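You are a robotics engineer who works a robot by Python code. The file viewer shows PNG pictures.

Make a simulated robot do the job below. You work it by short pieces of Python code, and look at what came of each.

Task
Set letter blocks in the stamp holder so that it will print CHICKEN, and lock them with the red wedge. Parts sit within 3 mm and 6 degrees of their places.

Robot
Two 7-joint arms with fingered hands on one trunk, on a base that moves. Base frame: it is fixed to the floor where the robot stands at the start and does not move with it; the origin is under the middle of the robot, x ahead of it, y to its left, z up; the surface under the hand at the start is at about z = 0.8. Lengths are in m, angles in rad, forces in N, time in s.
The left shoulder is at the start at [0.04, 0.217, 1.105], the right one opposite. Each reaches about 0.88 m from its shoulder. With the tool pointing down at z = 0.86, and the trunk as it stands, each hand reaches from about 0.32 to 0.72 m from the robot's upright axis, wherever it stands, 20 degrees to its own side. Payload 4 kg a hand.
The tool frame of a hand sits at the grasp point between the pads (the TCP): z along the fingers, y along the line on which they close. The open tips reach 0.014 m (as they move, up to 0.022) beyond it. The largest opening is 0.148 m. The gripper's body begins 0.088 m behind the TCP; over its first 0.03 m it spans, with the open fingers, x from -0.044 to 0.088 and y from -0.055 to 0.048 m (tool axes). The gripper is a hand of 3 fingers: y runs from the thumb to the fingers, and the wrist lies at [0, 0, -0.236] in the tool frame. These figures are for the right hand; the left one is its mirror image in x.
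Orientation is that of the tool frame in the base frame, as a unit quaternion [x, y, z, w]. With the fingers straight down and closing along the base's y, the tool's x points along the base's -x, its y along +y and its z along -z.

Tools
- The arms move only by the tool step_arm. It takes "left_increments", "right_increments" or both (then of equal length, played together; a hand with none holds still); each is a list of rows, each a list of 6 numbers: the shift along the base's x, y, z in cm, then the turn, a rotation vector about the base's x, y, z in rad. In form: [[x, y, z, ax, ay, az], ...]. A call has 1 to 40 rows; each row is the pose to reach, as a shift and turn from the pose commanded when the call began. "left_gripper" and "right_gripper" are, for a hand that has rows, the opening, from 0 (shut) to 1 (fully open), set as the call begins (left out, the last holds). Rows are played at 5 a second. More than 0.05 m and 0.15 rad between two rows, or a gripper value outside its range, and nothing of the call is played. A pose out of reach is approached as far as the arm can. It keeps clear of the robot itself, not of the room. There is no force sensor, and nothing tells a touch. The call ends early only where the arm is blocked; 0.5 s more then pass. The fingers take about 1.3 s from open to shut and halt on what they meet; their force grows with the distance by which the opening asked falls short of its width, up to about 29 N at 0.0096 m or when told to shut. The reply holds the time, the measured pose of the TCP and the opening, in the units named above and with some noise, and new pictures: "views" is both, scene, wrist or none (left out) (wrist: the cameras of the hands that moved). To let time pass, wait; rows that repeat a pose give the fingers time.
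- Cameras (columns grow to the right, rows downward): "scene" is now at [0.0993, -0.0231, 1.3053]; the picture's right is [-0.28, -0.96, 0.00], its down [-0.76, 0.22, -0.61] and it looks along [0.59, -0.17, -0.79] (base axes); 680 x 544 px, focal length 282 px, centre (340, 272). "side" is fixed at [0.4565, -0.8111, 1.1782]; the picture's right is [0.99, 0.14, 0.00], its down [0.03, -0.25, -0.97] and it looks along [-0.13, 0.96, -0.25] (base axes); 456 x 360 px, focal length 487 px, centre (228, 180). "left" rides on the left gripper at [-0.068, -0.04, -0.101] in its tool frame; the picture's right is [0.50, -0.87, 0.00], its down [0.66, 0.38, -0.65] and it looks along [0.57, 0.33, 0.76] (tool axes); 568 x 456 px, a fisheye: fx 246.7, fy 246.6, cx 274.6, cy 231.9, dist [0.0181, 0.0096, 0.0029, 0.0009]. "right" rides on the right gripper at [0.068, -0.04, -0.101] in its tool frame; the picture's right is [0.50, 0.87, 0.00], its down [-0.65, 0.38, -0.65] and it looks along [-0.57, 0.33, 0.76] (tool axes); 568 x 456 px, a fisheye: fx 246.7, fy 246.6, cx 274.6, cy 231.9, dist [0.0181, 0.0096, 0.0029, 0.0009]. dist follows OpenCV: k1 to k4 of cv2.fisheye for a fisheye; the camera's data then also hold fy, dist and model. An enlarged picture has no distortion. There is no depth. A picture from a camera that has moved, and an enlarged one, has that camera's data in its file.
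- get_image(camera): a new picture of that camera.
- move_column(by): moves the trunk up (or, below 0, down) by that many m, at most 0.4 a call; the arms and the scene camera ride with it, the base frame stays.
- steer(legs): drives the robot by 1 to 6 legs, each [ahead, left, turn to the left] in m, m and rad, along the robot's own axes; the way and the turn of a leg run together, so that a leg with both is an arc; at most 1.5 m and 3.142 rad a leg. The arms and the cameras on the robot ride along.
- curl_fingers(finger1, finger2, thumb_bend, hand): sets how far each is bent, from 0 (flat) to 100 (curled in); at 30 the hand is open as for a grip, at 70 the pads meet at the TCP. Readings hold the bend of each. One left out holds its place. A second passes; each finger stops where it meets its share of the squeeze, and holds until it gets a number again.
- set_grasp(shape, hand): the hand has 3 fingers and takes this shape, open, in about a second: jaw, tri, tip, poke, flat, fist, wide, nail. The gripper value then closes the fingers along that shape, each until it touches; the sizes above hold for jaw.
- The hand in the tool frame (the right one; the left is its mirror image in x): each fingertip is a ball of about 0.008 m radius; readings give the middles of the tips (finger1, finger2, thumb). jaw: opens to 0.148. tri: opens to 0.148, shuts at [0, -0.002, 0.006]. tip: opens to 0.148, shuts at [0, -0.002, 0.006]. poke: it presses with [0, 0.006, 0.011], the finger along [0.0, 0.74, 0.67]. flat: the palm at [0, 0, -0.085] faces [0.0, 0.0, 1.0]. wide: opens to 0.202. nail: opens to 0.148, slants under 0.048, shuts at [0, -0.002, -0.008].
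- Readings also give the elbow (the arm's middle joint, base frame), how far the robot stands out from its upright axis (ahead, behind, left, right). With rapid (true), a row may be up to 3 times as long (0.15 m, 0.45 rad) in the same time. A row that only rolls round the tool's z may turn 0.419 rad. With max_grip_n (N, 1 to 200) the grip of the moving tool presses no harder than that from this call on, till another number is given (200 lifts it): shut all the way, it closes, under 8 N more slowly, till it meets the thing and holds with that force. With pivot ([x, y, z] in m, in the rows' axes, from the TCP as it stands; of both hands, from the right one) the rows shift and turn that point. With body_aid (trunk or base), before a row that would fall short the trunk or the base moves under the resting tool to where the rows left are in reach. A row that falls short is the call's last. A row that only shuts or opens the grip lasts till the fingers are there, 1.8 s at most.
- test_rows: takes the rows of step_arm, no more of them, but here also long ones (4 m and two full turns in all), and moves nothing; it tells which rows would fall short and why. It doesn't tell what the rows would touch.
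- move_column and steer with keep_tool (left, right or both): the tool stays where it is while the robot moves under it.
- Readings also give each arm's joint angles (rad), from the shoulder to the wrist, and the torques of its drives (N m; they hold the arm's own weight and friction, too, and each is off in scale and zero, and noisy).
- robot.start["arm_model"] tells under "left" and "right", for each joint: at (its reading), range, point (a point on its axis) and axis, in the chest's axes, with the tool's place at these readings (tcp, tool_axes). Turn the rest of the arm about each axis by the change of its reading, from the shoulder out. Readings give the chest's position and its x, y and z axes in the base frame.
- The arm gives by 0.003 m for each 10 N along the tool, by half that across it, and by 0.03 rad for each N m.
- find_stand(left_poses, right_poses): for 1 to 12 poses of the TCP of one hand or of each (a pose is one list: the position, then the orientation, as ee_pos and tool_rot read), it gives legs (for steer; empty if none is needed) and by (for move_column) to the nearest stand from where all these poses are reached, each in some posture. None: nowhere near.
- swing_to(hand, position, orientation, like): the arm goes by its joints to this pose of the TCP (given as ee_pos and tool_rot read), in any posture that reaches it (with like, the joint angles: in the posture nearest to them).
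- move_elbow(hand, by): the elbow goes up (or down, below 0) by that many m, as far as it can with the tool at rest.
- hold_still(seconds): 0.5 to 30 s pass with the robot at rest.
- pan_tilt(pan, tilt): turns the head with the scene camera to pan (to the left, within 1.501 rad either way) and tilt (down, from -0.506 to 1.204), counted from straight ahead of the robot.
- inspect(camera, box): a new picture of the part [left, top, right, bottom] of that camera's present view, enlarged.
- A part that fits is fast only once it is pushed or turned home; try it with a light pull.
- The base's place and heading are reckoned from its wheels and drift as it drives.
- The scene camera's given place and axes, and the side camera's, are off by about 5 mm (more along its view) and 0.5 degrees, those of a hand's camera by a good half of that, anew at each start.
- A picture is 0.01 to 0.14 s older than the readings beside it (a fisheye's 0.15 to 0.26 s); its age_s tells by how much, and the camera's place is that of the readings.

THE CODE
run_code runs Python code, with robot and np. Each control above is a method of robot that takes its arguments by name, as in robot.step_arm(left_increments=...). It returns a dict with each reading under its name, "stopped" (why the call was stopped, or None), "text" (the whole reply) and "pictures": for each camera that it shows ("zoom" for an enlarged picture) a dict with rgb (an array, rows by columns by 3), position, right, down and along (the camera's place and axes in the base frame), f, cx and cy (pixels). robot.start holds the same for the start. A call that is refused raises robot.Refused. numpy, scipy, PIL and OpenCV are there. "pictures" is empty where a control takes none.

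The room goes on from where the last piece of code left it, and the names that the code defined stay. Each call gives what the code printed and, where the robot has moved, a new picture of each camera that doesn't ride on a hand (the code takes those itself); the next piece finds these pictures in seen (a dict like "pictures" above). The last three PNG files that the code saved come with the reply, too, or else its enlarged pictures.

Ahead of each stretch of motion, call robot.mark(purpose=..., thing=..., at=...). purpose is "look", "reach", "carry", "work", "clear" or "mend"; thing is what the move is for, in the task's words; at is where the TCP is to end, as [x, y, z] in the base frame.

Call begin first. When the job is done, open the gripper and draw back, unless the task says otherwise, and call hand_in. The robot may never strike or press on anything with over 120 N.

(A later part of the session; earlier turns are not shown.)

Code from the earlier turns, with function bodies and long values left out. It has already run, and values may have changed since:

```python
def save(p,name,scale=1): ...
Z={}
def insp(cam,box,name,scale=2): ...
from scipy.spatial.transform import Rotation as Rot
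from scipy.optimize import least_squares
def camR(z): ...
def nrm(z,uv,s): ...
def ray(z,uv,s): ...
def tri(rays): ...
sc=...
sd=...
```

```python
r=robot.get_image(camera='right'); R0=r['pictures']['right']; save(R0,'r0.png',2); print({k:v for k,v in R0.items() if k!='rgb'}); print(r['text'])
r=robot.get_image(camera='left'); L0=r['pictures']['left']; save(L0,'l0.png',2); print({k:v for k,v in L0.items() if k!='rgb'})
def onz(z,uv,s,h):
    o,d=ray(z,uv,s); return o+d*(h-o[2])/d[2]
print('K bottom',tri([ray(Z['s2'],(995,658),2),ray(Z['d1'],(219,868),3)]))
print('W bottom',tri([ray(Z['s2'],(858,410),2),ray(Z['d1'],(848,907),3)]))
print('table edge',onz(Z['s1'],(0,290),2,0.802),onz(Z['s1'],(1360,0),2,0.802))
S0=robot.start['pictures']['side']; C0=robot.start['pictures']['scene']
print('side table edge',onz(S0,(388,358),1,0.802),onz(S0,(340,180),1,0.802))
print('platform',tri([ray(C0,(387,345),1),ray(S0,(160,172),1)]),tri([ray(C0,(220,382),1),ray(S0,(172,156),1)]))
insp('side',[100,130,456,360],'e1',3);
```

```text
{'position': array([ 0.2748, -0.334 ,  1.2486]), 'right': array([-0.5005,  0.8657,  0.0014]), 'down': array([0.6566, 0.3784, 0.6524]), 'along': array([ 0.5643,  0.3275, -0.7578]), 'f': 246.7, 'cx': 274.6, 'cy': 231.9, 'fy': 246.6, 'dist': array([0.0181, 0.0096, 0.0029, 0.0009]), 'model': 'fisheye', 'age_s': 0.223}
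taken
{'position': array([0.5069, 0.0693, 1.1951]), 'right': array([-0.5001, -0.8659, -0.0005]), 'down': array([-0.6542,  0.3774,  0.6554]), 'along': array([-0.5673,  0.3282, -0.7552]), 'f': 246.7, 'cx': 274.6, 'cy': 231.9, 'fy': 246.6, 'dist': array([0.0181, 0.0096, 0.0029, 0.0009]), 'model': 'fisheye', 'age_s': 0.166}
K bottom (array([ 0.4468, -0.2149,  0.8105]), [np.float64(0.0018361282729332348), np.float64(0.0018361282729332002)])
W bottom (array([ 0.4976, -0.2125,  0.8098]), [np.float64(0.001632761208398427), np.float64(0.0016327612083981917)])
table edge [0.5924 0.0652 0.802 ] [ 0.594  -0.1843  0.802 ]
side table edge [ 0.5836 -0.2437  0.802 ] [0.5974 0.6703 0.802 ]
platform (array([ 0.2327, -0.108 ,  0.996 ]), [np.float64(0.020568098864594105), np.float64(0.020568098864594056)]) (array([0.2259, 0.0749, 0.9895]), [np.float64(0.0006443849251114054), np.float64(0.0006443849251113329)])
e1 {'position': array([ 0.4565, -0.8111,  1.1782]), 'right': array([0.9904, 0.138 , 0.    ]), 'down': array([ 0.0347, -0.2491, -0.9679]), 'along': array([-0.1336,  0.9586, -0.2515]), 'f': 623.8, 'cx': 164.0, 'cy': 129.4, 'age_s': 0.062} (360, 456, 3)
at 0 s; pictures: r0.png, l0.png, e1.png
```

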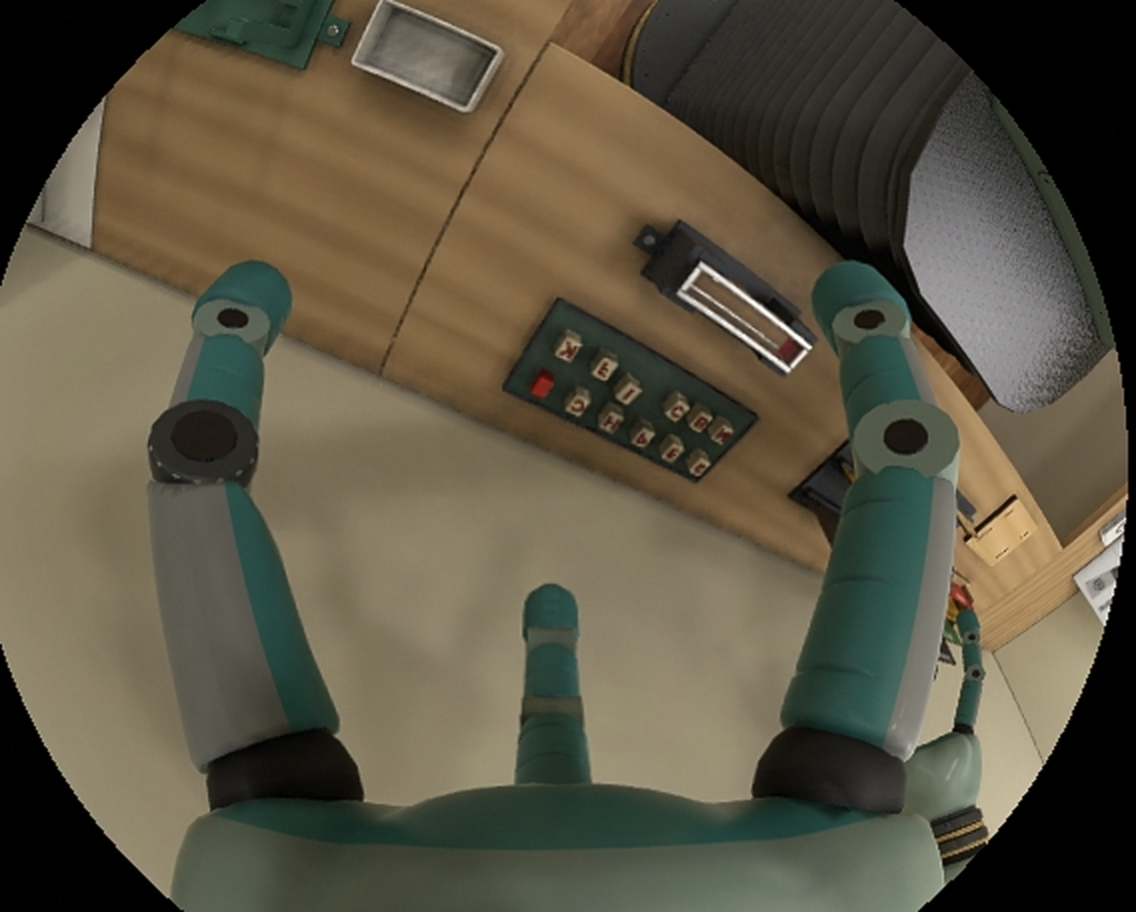

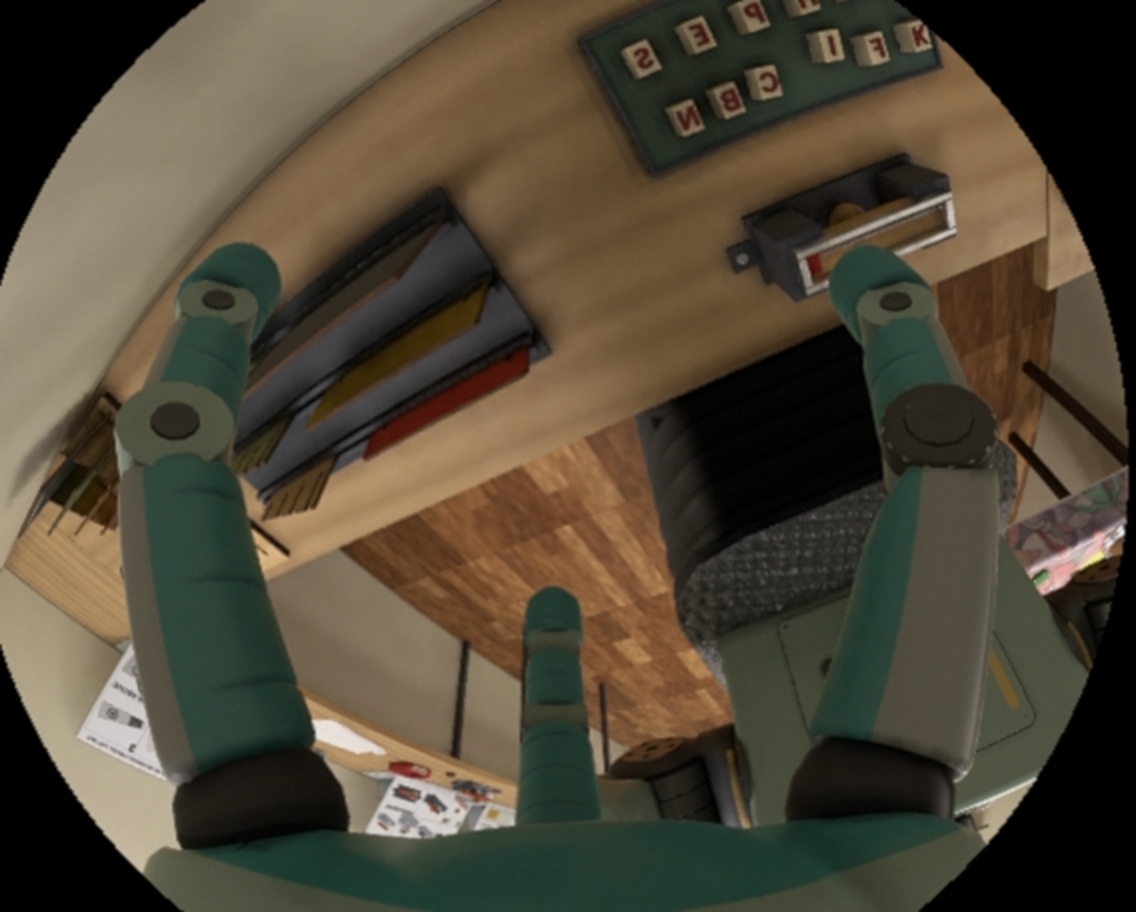

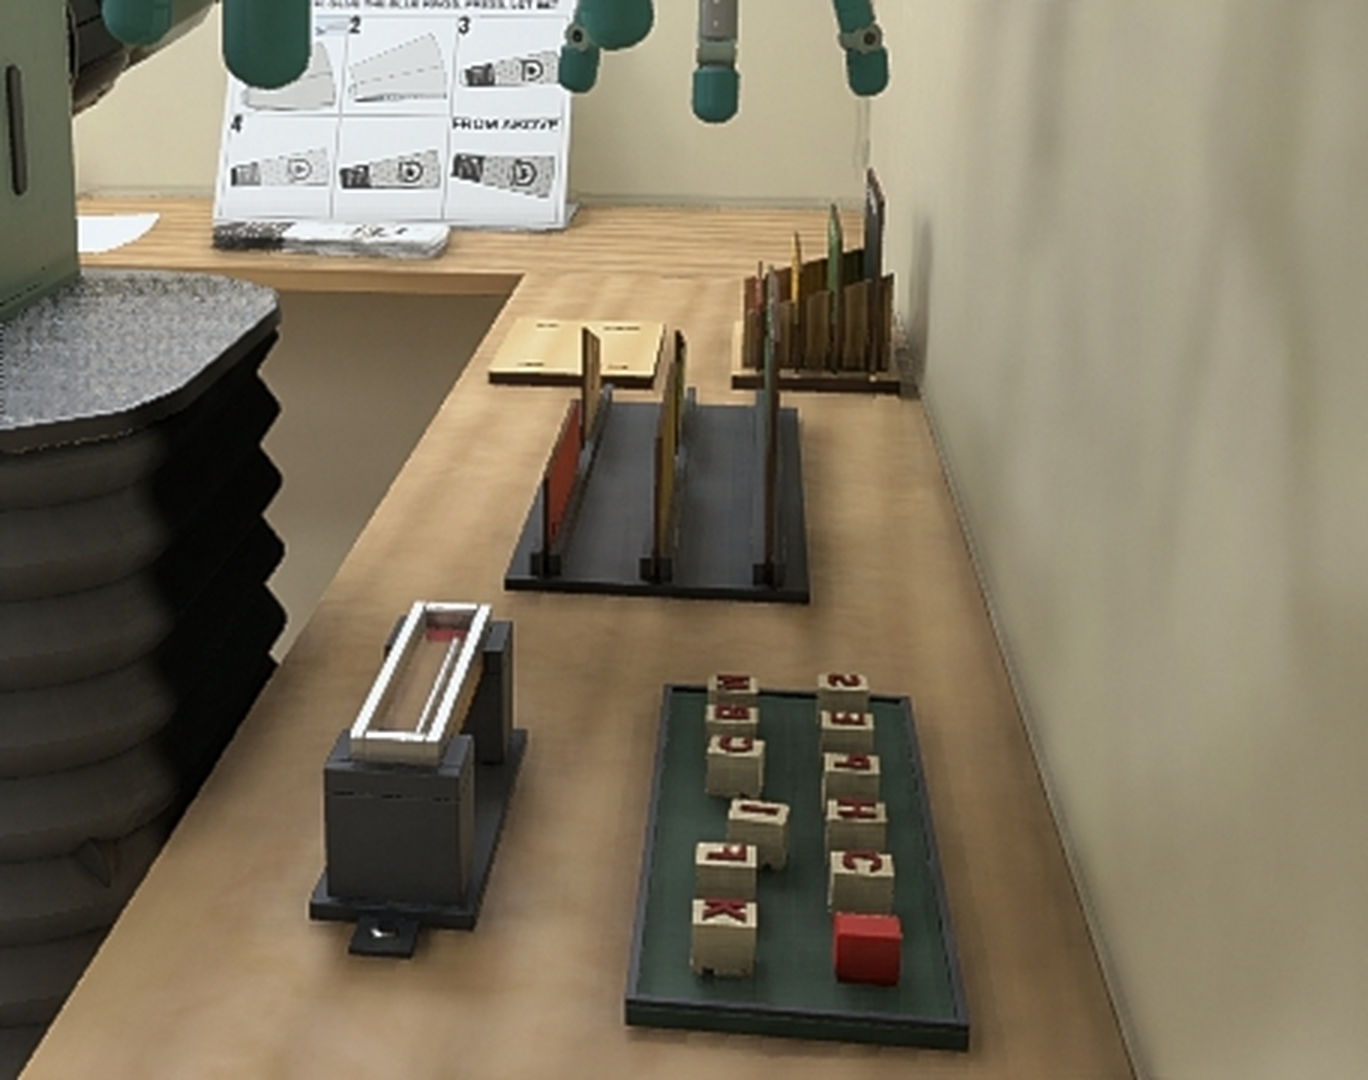

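```python
def Ryaw(deg,tilt=0):
    # tool down; yaw about z; tilt>0 leans the wrist toward the robot
    return Rot.from_rotvec([0,-np.radians(tilt),0])*Rot.from_rotvec([0,0,np.radians(deg)])*Rot.from_quat([0,1,0,0])
CMD={'right':[np.array(robot.start['right_ee_pos'],float),Rot.from_quat(robot.start['right_tool_rot'])],
     'left':[np.array(robot.start['left_ee_pos'],float),Rot.from_quat(robot.start['left_tool_rot'])]}
def rowsof(h,poses):
    p0,R0_=CMD[h]
    return [list(map(float,np.r_[(np.array(p)-p0)*100,(R*R0_.inv()).as_rotvec()])) for p,R in poses]
def test(h,poses):
    r=robot.test_rows(**{h+'_increments':rowsof(h,poses)}); print(r['text'])
test('right',[([0.469,-0.128,0.90],Ryaw(0)),([0.469,-0.128,0.826],Ryaw(0)),([0.469,-0.128,0.92],Ryaw(0)),([0.332,-0.128,0.92],Ryaw(0)),([0.332,-0.128,0.88],Ryaw(0)),([0.332,-0.16,0.88],Ryaw(0))])
test('right',[([0.469,-0.128,0.90],Ryaw(0)),([0.469,-0.128,0.826],Ryaw(0)),([0.469,-0.128,0.92],Ryaw(0)),([0.4,-0.128,0.92],Ryaw(90)),([0.332,-0.128,0.92],Ryaw(179)),([0.332,-0.128,0.88],Ryaw(179)),([0.332,-0.045,0.88],Ryaw(179)),([0.332,-0.045,0.92],Ryaw(179)),([0.5,-0.04,0.92],Ryaw(179)),([0.5,-0.04,0.826],Ryaw(179)),([0.457,-0.007,0.826],Ryaw(179))])
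insp('scene',[295,305,335,345],'h1',2); insp('scene',[355,288,395,328],'h2',2); insp('side',[180,230,235,290],'h3',3);
```

```text
every row is in reach
right fingertips at the last pose, as now bent (base frame): [[0.26, -0.118, 0.874], [0.402, -0.117, 0.874], [0.331, -0.241, 0.875]]
right hand would fall short: row 11 (row 11: the arm would meet the other arm; short by 0.022 m and 0.0 rad; the last pose is in reach with the trunk moved by 0.05 m; with body_aid the robot looks for a place from which the rows are in reach)
right fingertips at the last pose, as now bent (base frame): [[0.526, -0.048, 0.82], [0.384, -0.045, 0.82], [0.457, 0.077, 0.821]]
h1 {'position': array([ 0.0993, -0.0231,  1.3053]), 'right': array([-0.284 , -0.9588,  0.0003]), 'down': array([-0.7569,  0.224 , -0.614 ]), 'along': array([ 0.5886, -0.1746, -0.7893]), 'f': 3840.7, 'cx': 680.0, 'cy': -448.8, 'age_s': 0.043} (544, 680, 3)
h2 {'position': array([ 0.0993, -0.0231,  1.3053]), 'right': array([-0.284 , -0.9588,  0.0003]), 'down': array([-0.7569,  0.224 , -0.614 ]), 'along': array([ 0.5886, -0.1746, -0.7893]), 'f': 3840.7, 'cx': -136.0, 'cy': -217.6, 'age_s': 0.043} (544, 680, 3)
h3 {'position': array([ 0.4565, -0.8111,  1.1782]), 'right': array([0.9904, 0.138 , 0.    ]), 'down': array([ 0.0347, -0.2491, -0.9679]), 'along': array([-0.1336,  0.9586, -0.2515]), 'f': 2921.8, 'cx': 351.0, 'cy': -300.0, 'age_s': 0.062} (360, 456, 3)
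at 0 s; pictures: scene, side, h1.png, h2.png, h3.png
```

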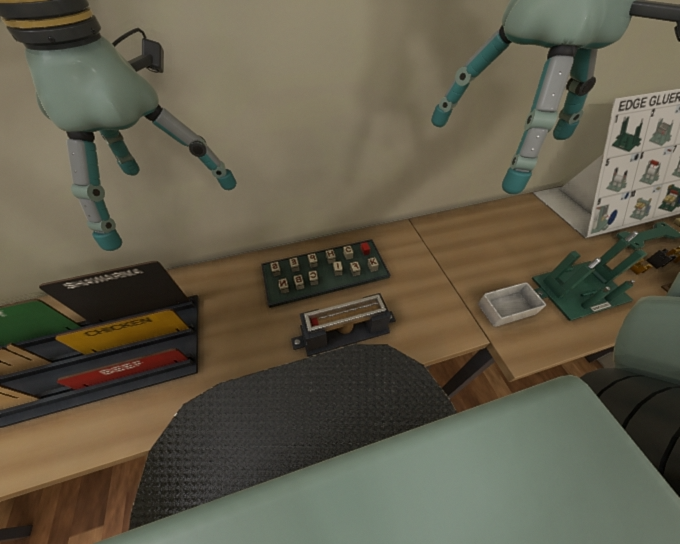

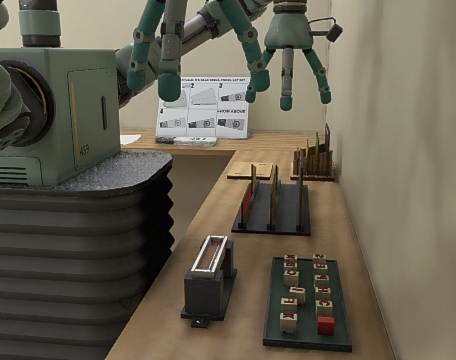

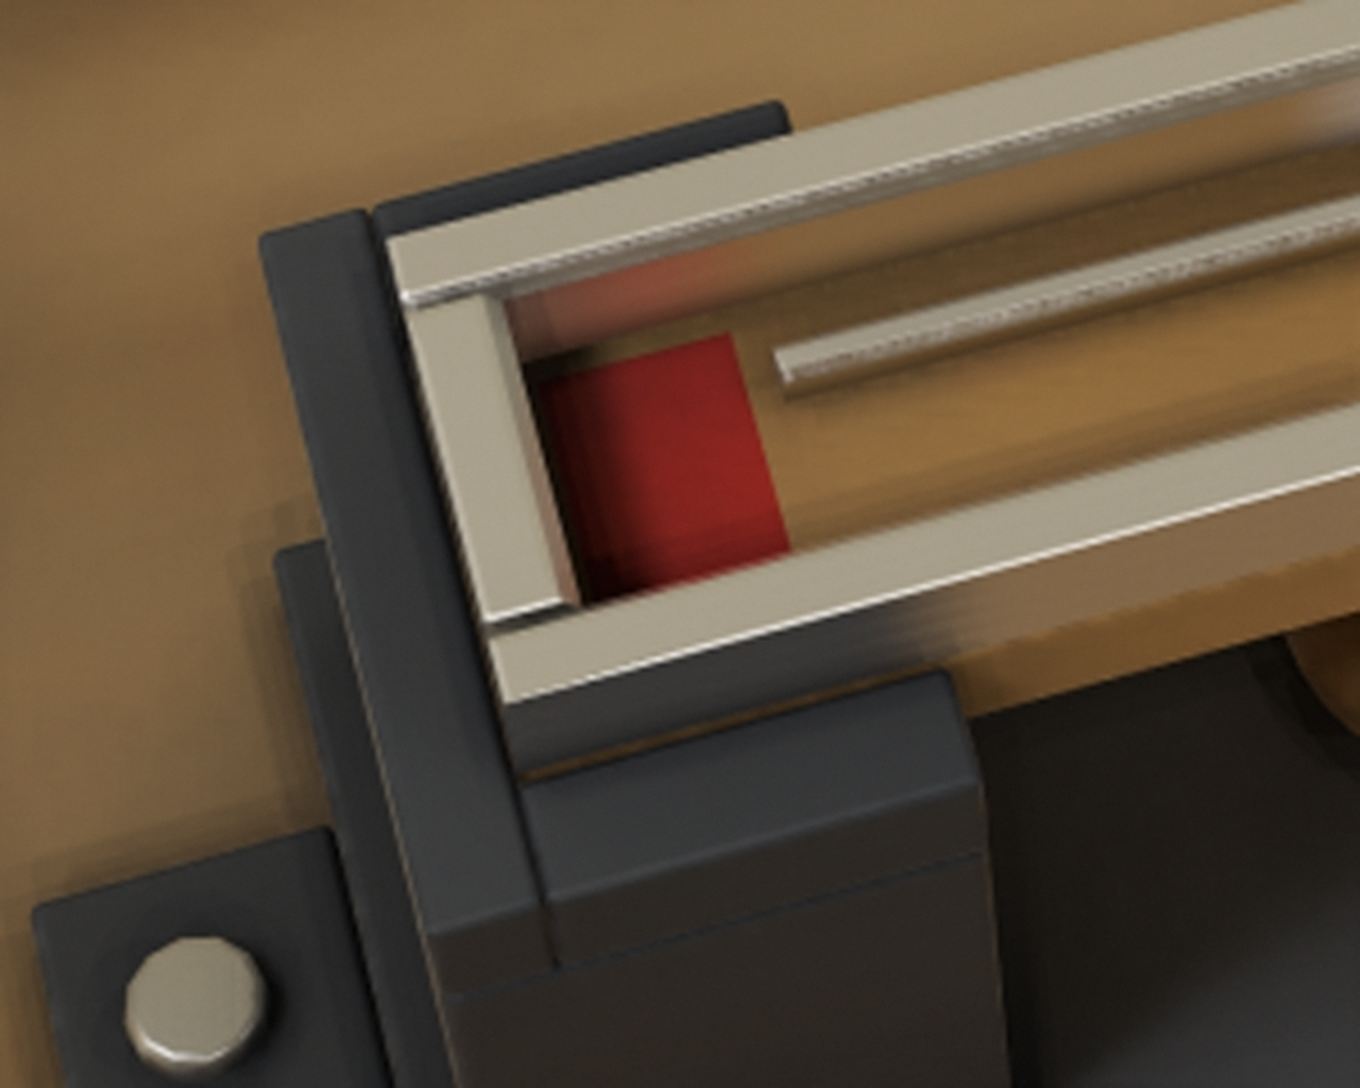

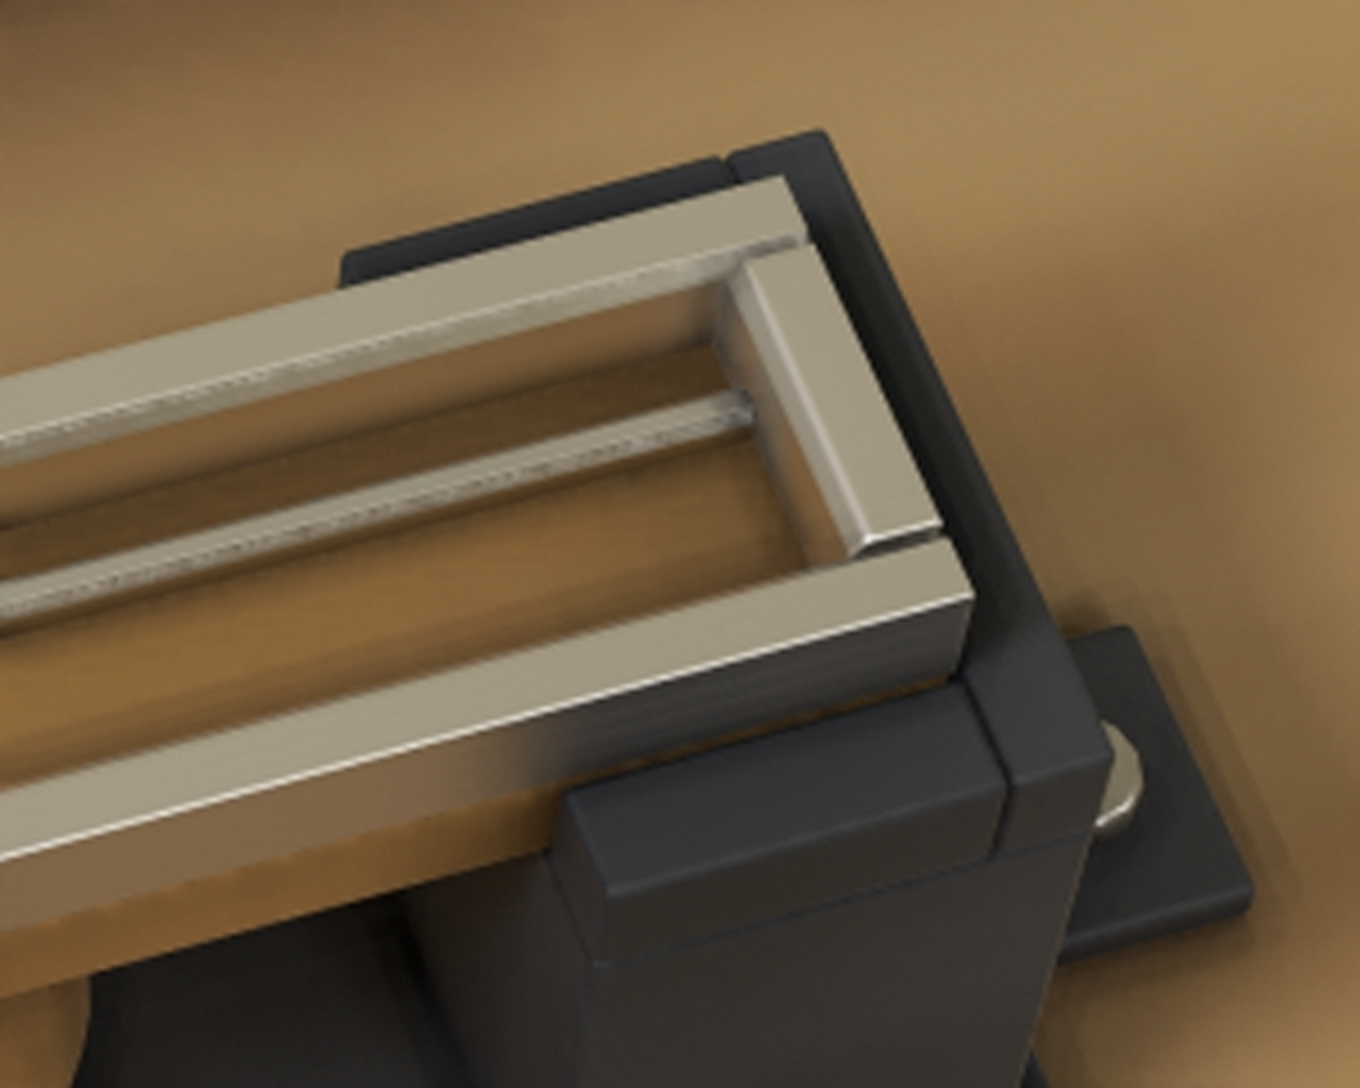

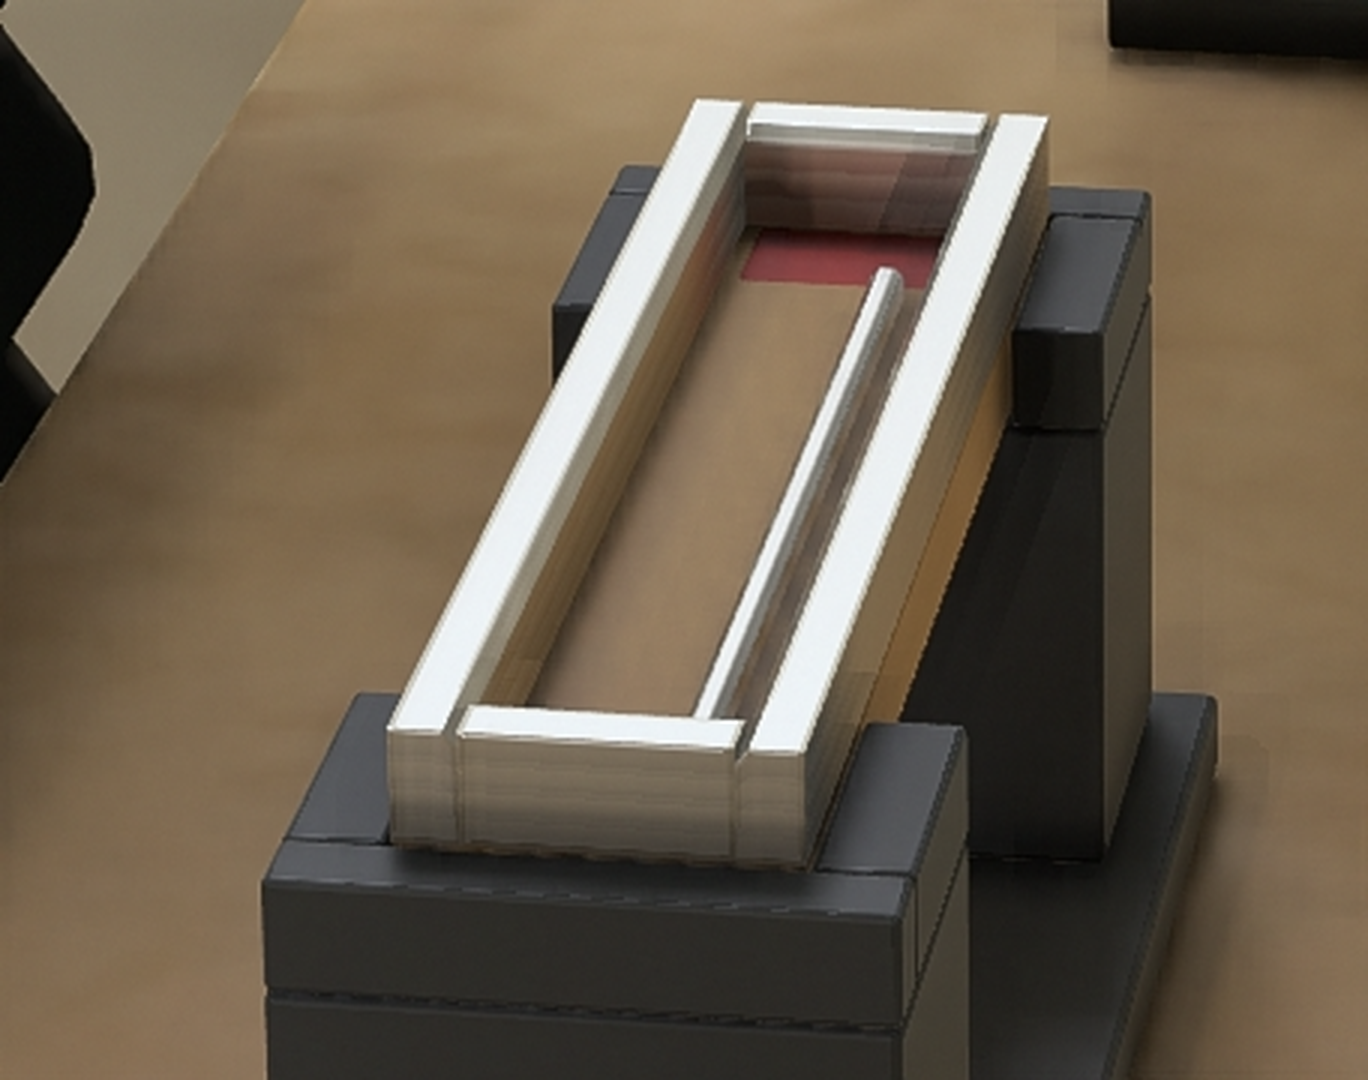

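```python
insp('right',[245,145,385,245],'r1',2); insp('right',[325,115,415,195],'r2',2); insp('right',[250,280,300,330],'r3',2);
```

```text
r1 {'position': array([ 0.2748, -0.334 ,  1.2486]), 'right': array([-0.5005,  0.8657,  0.0014]), 'down': array([0.6566, 0.3784, 0.6524]), 'along': array([ 0.5643,  0.3275, -0.7578]), 'f': 910.1, 'cx': 114.0, 'cy': 436.9, 'age_s': 0.223} (568, 568, 3)
r2 {'position': array([ 0.2748, -0.334 ,  1.2486]), 'right': array([-0.5005,  0.8657,  0.0014]), 'down': array([0.6566, 0.3784, 0.6524]), 'along': array([ 0.5643,  0.3275, -0.7578]), 'f': 1180.9, 'cx': -246.3, 'cy': 713.0, 'age_s': 0.223} (568, 568, 3)
r3 {'position': array([ 0.2748, -0.334 ,  1.2486]), 'right': array([-0.5005,  0.8657,  0.0014]), 'down': array([0.6566, 0.3784, 0.6524]), 'along': array([ 0.5643,  0.3275, -0.7578]), 'f': 2118.9, 'cx': 280.1, 'cy': -370.4, 'age_s': 0.223} (568, 568, 3)
at 0 s; pictures: r1.png, r2.png, r3.png
```

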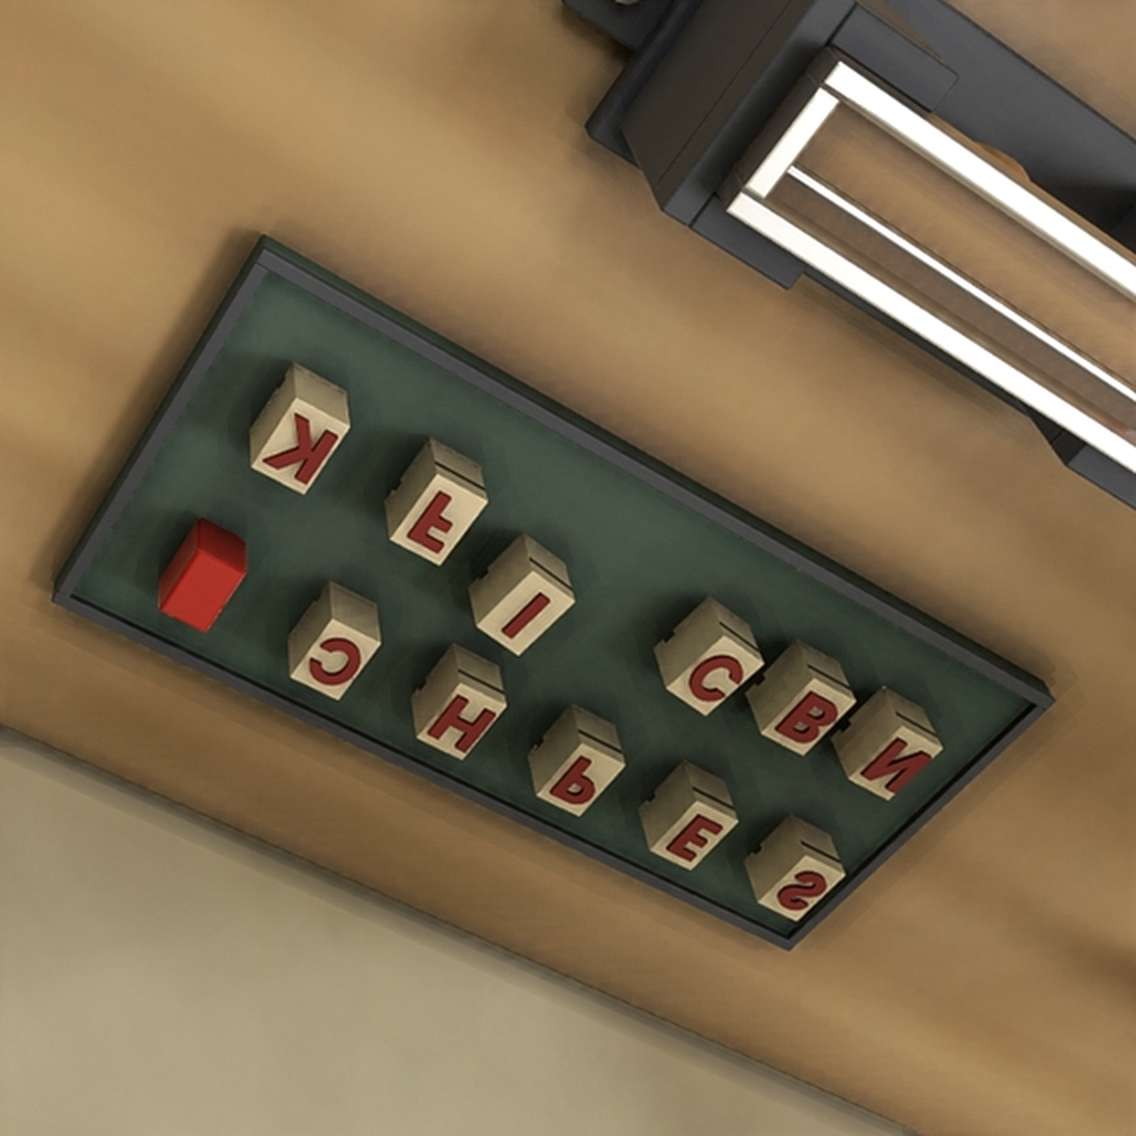

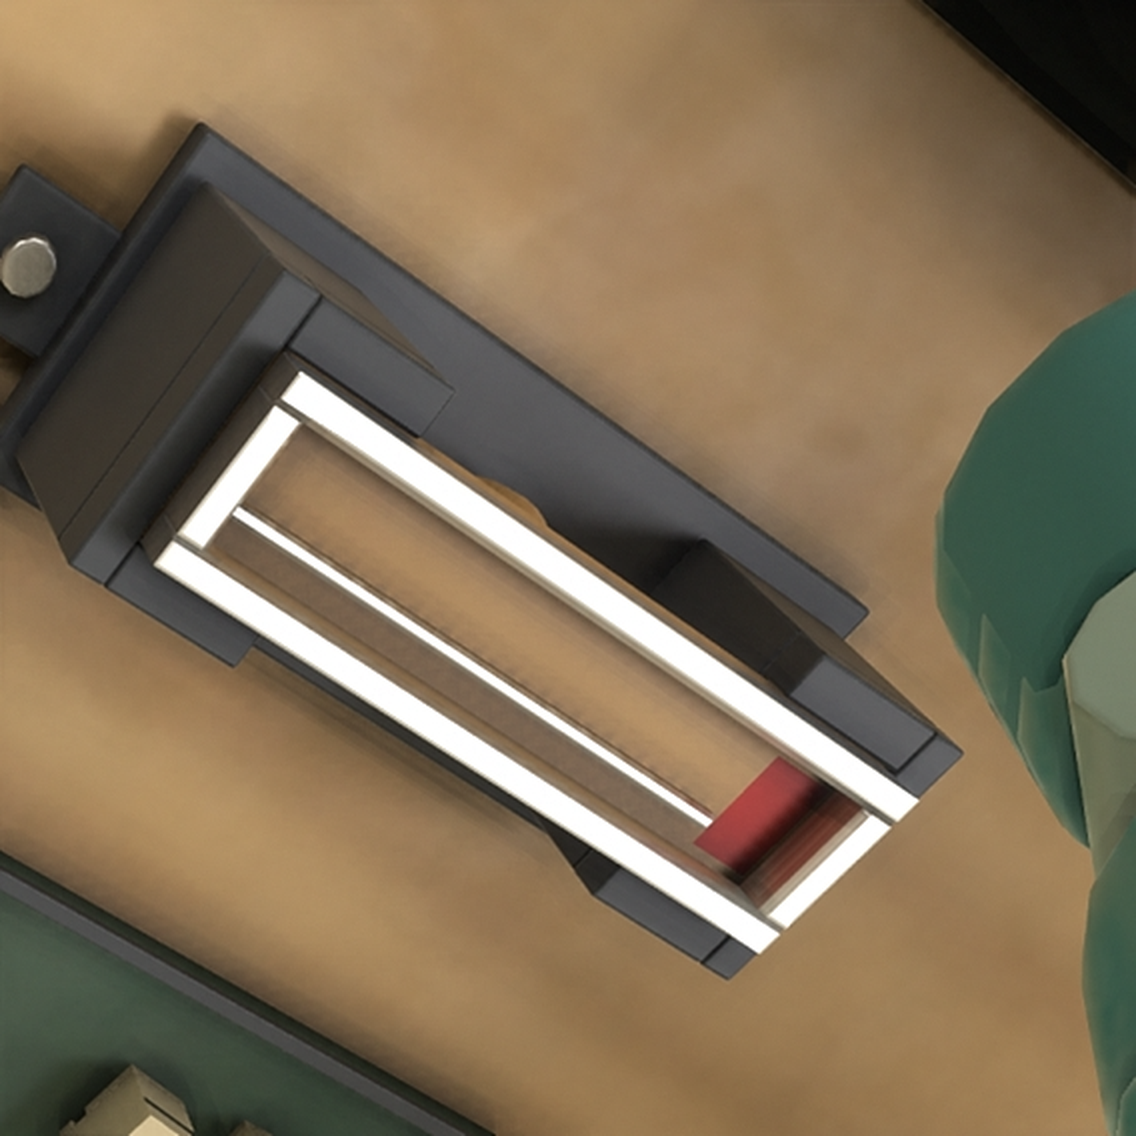

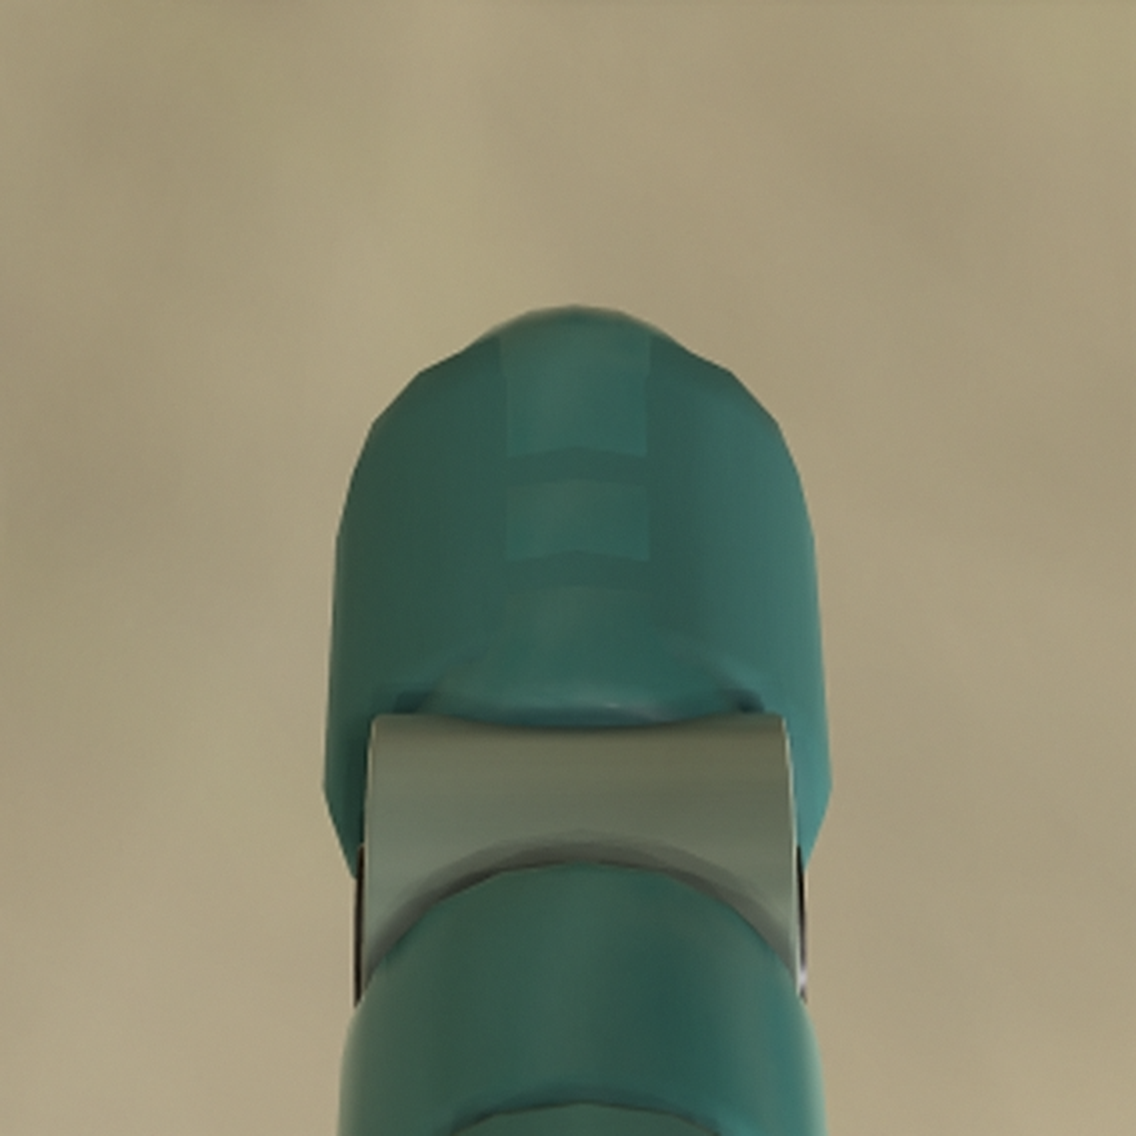

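```python
# ---- bundle adjustment store
OBS=[]   # (zoomname, scale, obj, cornerindex or local xyz, uv)
ZC={}    # zoomname -> (camera, shot id)
for n in ['s1','s2','s3','h1','h2']: ZC[n]=('scene','c0')
for n in ['d1','d2','d3','h3']: ZC[n]=('side','d0')
for n in ['r1','r2']: ZC[n]=('right','r0')
def add(zn,s,obj,pts):
    for i,uv in (pts.items() if isinstance(pts,dict) else enumerate(pts)):
        if uv is not None: OBS.append((zn,s,obj,i,uv))
for k,(zn,pts) in sc.items(): add(zn,2,k,pts)
for k,(zn,pts) in sd.items(): add(zn,3,k,pts)
for k,pts in dict(K=[(304,494),(251,466),(297,397),(350,426)],F=[(440,566),(389,539),(437,470),(488,497)],I=[(519,655),(474,624),(529,563),(575,597)],
  C1=[(706,715),(664,686),(721,630),(764,661)],B=[(803,755),(760,732),(813,676),(857,700)],N=[(889,800),(847,778),(900,723),(943,747)],C2=[(338,700),(290,675),(333,612),(382,639)],
  H=[(462,759),(416,736),(462,675),(509,700)],P=[(580,815),(535,794),(581,738),(626,763)],E=[(691,870),(649,849),(697,795),(740,818)],S=[(797,921),(757,901),(805,850),(846,872)]).items(): add('r1',2,k,pts)
add('r2',2,'hold',[(761,953),(155,564),(301,372),(919,800)])
add('h1',2,'hold',{0:(387,239),3:(507,704)}); add('h2',2,'hold',{1:(783,176),2:(974,597)}); add('h3',3,'hold',[(1048,116),(805,754),(388,729),(695,99)])
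SG=np.array([[1,1],[1,-1],[-1,-1],[-1,1]])
PAR={'top':np.array([0.831]),'bdim':np.array([0.022,0.016]),'hold':np.array([0.332,-0.1028,0.8743,0.]),'hdim':np.array([0.034,0.139]),'Wd':np.array([0.021,0.0147,0.829])}
for k in sc:
    if k!='hold':
        P=np.array([tri([ray(Z[sc[k][0]],sc[k][1][i],2),ray(Z[sd[k][0]],sd[k][1][i],3)])[0] for i in range(4)])
        PAR[k]=np.r_[P.mean(0)[:2],0.]
for c in ['scene','side','right']: PAR['m_'+c]=np.zeros(6)
PRI={'m_scene':[.004,.004,.007,.007,.007,.007],'m_side':[.004,.004,.007,.007,.007,.007],'m_right':[.002,.002,.004,.004,.004,.004]}
def Rz(a): c,s=np.cos(a),np.sin(a); return np.array([[c,-s,0],[s,c,0],[0,0,1]])
def corner(obj,i,P):
    if obj=='hold':
        h=P['hold']; return h[:3]+Rz(h[3])@np.r_[SG[i]*P['hdim']/2,0]
    b=P[obj]
    if obj=='W': return np.r_[b[:2],P['Wd'][2]]+Rz(b[2])@np.r_[SG[i]*P['Wd'][:2]/2,0]
    return np.r_[b[:2],P['top']]+Rz(b[2])@np.r_[SG[i]*P['bdim']/2,0]
def campose(zn,P=None):
    P=P or PAR; z=Z[zn]; c,sh=ZC[zn]; R=camR(z); o=np.array(z['position'],float)
    if 'n_'+sh in P:
        n=P['n_'+sh]; piv=o+R@np.array([0,0,0.13]) if c=='right' else o
        dR=Rot.from_rotvec(n[3:]).as_matrix(); o=piv+dR@(o-piv)+n[:3]; R=dR@R
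    m=P['m_'+c]; return o+R@m[:3], R@Rot.from_rotvec(m[3:]).as_matrix()
def proj(zn,X,s=1,P=None,cp=None):
    o,R=cp or campose(zn,P); z=Z[zn]; q=(np.atleast_2d(X)-o)@R
    return np.squeeze(np.c_[q[:,0]/q[:,2]*z['f']+z['cx'],q[:,1]/q[:,2]*z['f']+z['cy']]*s)
EXTRA=[]
def solve(show=True):
    keys=list(PAR); sz=[len(PAR[k]) for k in keys]; ix=np.r_[0,np.cumsum(sz)]
    def un(x): return {k:x[ix[j]:ix[j+1]] for j,k in enumerate(keys)}
    def res(x,det=False):
        P=un(x); cps={zn:campose(zn,P) for zn in {o[0] for o in OBS}}; out=[]
        for zn,s,obj,i,uv in OBS: out.append((proj(zn,corner(obj,i,P),s,cp=cps[zn])-uv)/2.0)
        if det: return np.array(out)*2
        for k,v in PRI.items(): out.append(P[k]/np.array(v))
        for f in EXTRA: out.append(np.ravel(f(P)))
        return np.concatenate(out)
    x0=np.concatenate([PAR[k] for k in keys]); r=least_squares(res,x0,x_scale=0.001,loss='soft_l1',f_scale=2.0)
    PAR.update({k:v.copy() for k,v in un(r.x).items()}); sdv=un(np.sqrt(np.diag(np.linalg.pinv(r.jac.T@r.jac))))
    d=res(r.x,True); print('rms px',np.sqrt((d**2).mean()).round(2),'worst',[(OBS[j][0],OBS[j][2],OBS[j][3],d[j].round(0)) for j in np.argsort(-np.linalg.norm(d,axis=1))[:4]])
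    if show:
        for k in keys:
            if show is True or k in show: print(k,PAR[k],'+-',sdv[k])
solve()
```

```text
rms px 1.24 worst [('r1', 'I', 2, array([3., 5.])), ('r1', 'H', 2, array([-1.,  5.])), ('r1', 'C2', 2, array([-1.,  4.])), ('r1', 'C1', 2, array([3., 3.]))]
top [0.8303] +- [0.004]
bdim [0.022  0.0159] +- [0.0002 0.0002]
hold [ 0.3301 -0.1038  0.8731  0.0004] +- [0.0024 0.0028 0.0037 0.003 ]
hdim [0.034  0.1397] +- [0.0003 0.0014]
Wd [0.0211 0.0144 0.8293] +- [0.0003 0.0003 0.004 ]
S [ 0.5049  0.0004 -0.0013] +- [0.0032 0.0038 0.0087]
E [ 0.5049 -0.0414  0.0035] +- [0.0032 0.0034 0.0086]
P [ 0.505  -0.0833 -0.0059] +- [0.0031 0.0031 0.0083]
N [ 0.4549 -0.0085  0.0009] +- [0.0029 0.0037 0.0085]
B [ 0.455  -0.0413  0.0035] +- [0.0029 0.0034 0.0083]
C1 [ 0.4572 -0.0733 -0.1149] +- [0.0029 0.0032 0.0085]
H [ 0.505  -0.1251 -0.0057] +- [0.0031 0.0029 0.0079]
C2 [ 0.5051 -0.1671 -0.0009] +- [0.0031 0.0026 0.0077]
W [ 0.5051 -0.209  -0.004 ] +- [0.003  0.0025 0.0086]
I [ 0.4669 -0.1307 -0.1311] +- [0.0029 0.0028 0.0078]
F [ 0.4551 -0.167  -0.0007] +- [0.0028 0.0026 0.0077]
K [ 0.4551 -0.2089 -0.0024] +- [0.0027 0.0024 0.0072]
m_scene [ 0.0005  0.002  -0.0054 -0.001   0.0045  0.0038] +- [0.0029 0.0025 0.004  0.0024 0.003  0.0024]
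m_side [ 0.0013 -0.0012  0.003  -0.0029 -0.0019  0.0034] +- [0.0027 0.0026 0.0053 0.0011 0.003  0.0014]
m_right [-0.0005 -0.0001  0.0011 -0.0019 -0.0007 -0.0005] +- [0.0018 0.0017 0.0029 0.0024 0.0031 0.0026]
at 0 s; pictures: none, as the robot has not moved
```

```python
from scipy.spatial.transform import Slerp
LOG=[]; LAST={}
CMD['right'][1]=Ryaw(0); CMD['left'][1]=Ryaw(0)
def note(r,tag=''):
    LAST.clear(); LAST.update(r); LOG.append((tag,CMD['right'][0].copy(),CMD['right'][1],r))
    p=np.array(r['right_ee_pos']); Rm=Rot.from_quat(r['right_tool_rot'])
    print(tag,'t',r['time_s'],'stop',r['stopped'],'pos',p,'err mm',((p-CMD['right'][0])*1000).round(1),'rot err deg',np.degrees((Rm*CMD['right'][1].inv()).as_rotvec()).round(2))
    print('   bend',r['right_bend'],'tips',np.array(r['right_fingertips']).tolist(),'w',r['right_grip_width'],'chest',r['chest position'])
    return r
def path(h,wps,v=0.04,w=0.13,rad=0.02,nmin=2,n=None):
    # polyline through wps with rounded corners, eased timing; rotation spread by segment
    P=[CMD[h][0]]+[np.array(p,float) for p,_ in wps]; Rs=[CMD[h][1]]+[R for _,R in wps]
    L=[max(np.linalg.norm(P[i+1]-P[i])/v,(Rs[i+1]*Rs[i].inv()).magnitude()/w,1e-6) for i in range(len(P)-1)]
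    S=np.r_[0,np.cumsum(L)]; sl=Slerp(S,Rot.concatenate(Rs))
    def pos(s): return np.array([np.interp(s,S,[p[k] for p in P]) for k in range(3)])
    def posr(s):
        for i in range(1,len(P)-1):
            d=min(rad/v,L[i-1]/2,L[i]/2)
            if abs(s-S[i])<d:
                t=(s-S[i]+d)/(2*d); return (1-t)**2*pos(S[i]-d)+2*t*(1-t)*P[i]+t*t*pos(S[i]+d)
        return pos(s)
    T=S[-1]; ramp=min(2.5,np.sqrt(T*2.5)); N=n or max(nmin,int(np.ceil(T+ramp))); a=min(ramp/N,0.5)
    def ease(u):
        k=1/(1-a)
        return k*u*u/(2*a) if u<a else (1-k*(1-u)**2/(2*a) if u>1-a else k*(u-a/2))
    ss=[min(T,T*ease((i+1)/N)) for i in range(N)]
    return [(posr(s),sl(s)) for s in ss]
def play(right=None,left=None,tag='',**kw):
    a={}
    if right: a['right_increments']=rowsof('right',right)
    if left: a['left_increments']=rowsof('left',left)
    r=robot.step_arm(**a,**kw)
    if right: CMD['right']=[np.array(right[-1][0]),right[-1][1]]
    if left: CMD['left']=[np.array(left[-1][0]),left[-1][1]]
    note(r,tag)
    if r['stopped'] or 'short' in r['text']: print(r['text'])
    return r
def curl(tag='curl',**kw): return note(robot.curl_fingers(hand='right',**kw),tag)
def pinch_tcp(c,R,yoff=0.011):  # TCP xy so that the pinch point lies on c
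    return np.array(c,float)-R.apply([0,yoff,0])
Rg=Ryaw(np.degrees(PAR['C1'][2])); g=pinch_tcp(np.r_[PAR['C1'][:2],0.872],Rg)
robot.mark(purpose='reach',thing='letter block C',at=list(map(float,g)))
curl(finger1=60,finger2=60,thumb_bend=12)
pr=path('right',[(g+[-0.01,-0.015,0.07],Rg),(g,Rg)],rad=0.04)
pl=path('left',[([0.42,0.23,1.11],Ryaw(0))],n=len(pr))
print(len(pr),robot.test_rows(right_increments=rowsof('right',pr),left_increments=rowsof('left',pl))['text'])
```

```text
curl t 2.3 stop None pos [ 0.3425 -0.2924  1.149 ] err mm [-1.1  2.6  0.6] rot err deg [ 0.11  0.11 -0.11]
   bend [60.0, 60.0, 17.0] tips [[0.0225, 0.0134, 0.0066], [-0.0233, 0.0129, 0.0058], [0.0, -0.1063, -0.0074]] w 0.1066 chest [0.0034, -0.0007, 1.1037]
12 every row is in reach
left fingertips at the last pose, as now bent (base frame): [[0.49, 0.271, 1.105], [0.348, 0.271, 1.105], [0.419, 0.148, 1.105]]
right fingertips at the last pose, as now bent (base frame): [[0.433, -0.067, 0.866], [0.479, -0.072, 0.866], [0.443, -0.187, 0.879]]
at 2 s; pictures: scene, side
```

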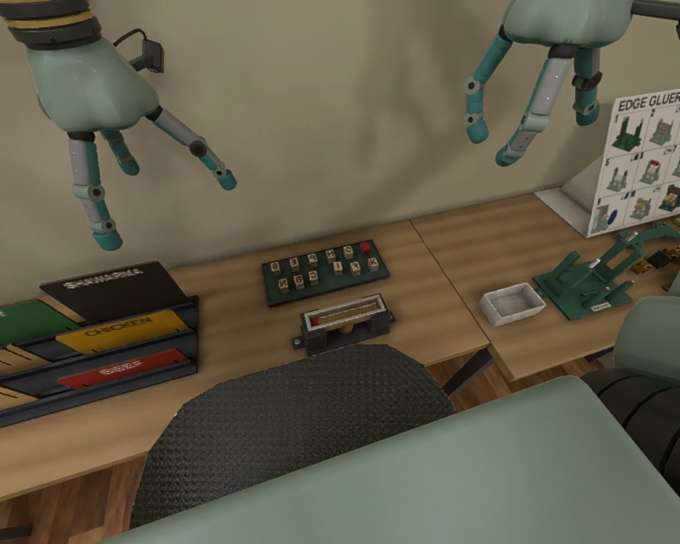

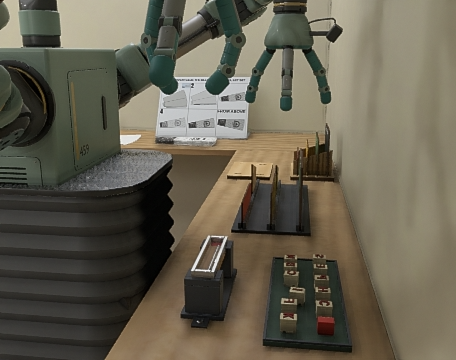

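```python
r=play(right=pr,left=pl,tag='aboveC1')
import cv2
def fish(p,X):
    R=camR(p); q=(np.atleast_2d(X)-np.array(p['position']))@R
    rr=np.hypot(q[:,0],q[:,1]); th=np.arctan2(rr,q[:,2]); k=p['dist']; td=th*(1+k[0]*th**2+k[1]*th**4+k[2]*th**6+k[3]*th**8)
    return np.c_[p['cx']+p['f']*td*q[:,0]/rr,p['cy']+p['fy']*td*q[:,1]/rr]
def pin(p,X):
    q=(np.atleast_2d(X)-np.array(p['position']))@camR(p); return np.c_[q[:,0]/q[:,2]*p['f']+p['cx'],q[:,1]/q[:,2]*p['f']+p['cy']]
POSE={}
def look(cam,X,half,name,shot,scale=None):
    p=robot.get_image(camera=cam)['pictures'][cam]
    uv=(fish if cam in('right','left') else pin)(p,X)[0]; H,W=p['rgb'].shape[:2]
    hx,hy=(half,half) if cam in('right','left') else (half*1.25,half)
    u=min(max(uv[0],hx),W-hx); v=min(max(uv[1],hy),H-hy)
    z=robot.inspect(camera=cam,box=[int(round(u-hx)),int(round(v-hy)),int(round(u+hx)),int(round(v+hy))])['pictures']['zoom']
    Z[name]=z; ZC[name]=(cam,shot if cam!='side' else 'd0'); POSE[name]=(np.array(LAST['right_ee_pos']),Rot.from_quat(LAST['right_tool_rot']),CMD['right'][0].copy(),CMD['right'][1])
    save(z,name+'.png',scale or (3 if cam=='side' else 2)); print(name,'campos',z['position'],'f',z['f'],'age',z['age_s']); return z
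look('right',np.r_[PAR['C1'][:2],0.845],110,'a_r','a'); look('side',np.r_[PAR['C1'][:2],0.85],32,'a_d','a'); look('scene',np.r_[PAR['C1'][:2],0.85],36,'a_s','ca');
```

```text
aboveC1 t 6.1 stop None pos [ 0.4554 -0.0854  0.8698] err mm [-0.5 -1.2 -2.2] rot err deg [-0.11  0.12  0.04]
   bend [60.0, 60.0, 17.0] tips [[0.0225, 0.0134, 0.0066], [-0.0233, 0.0129, 0.0058], [0.0, -0.1058, -0.0083]] w 0.1075 chest [0.0056, -0.0001, 1.1032]
a_r campos [ 0.3814 -0.1165  0.9722] f 530.8 age 0.252
a_d campos [ 0.4565 -0.8111  1.1782] f 2739.2 age 0.059
a_s campos [ 0.1    -0.0213  1.305 ] f 2133.7 age 0.04
at 6 s; pictures: scene, side, a_r.png, a_d.png, a_s.png
```

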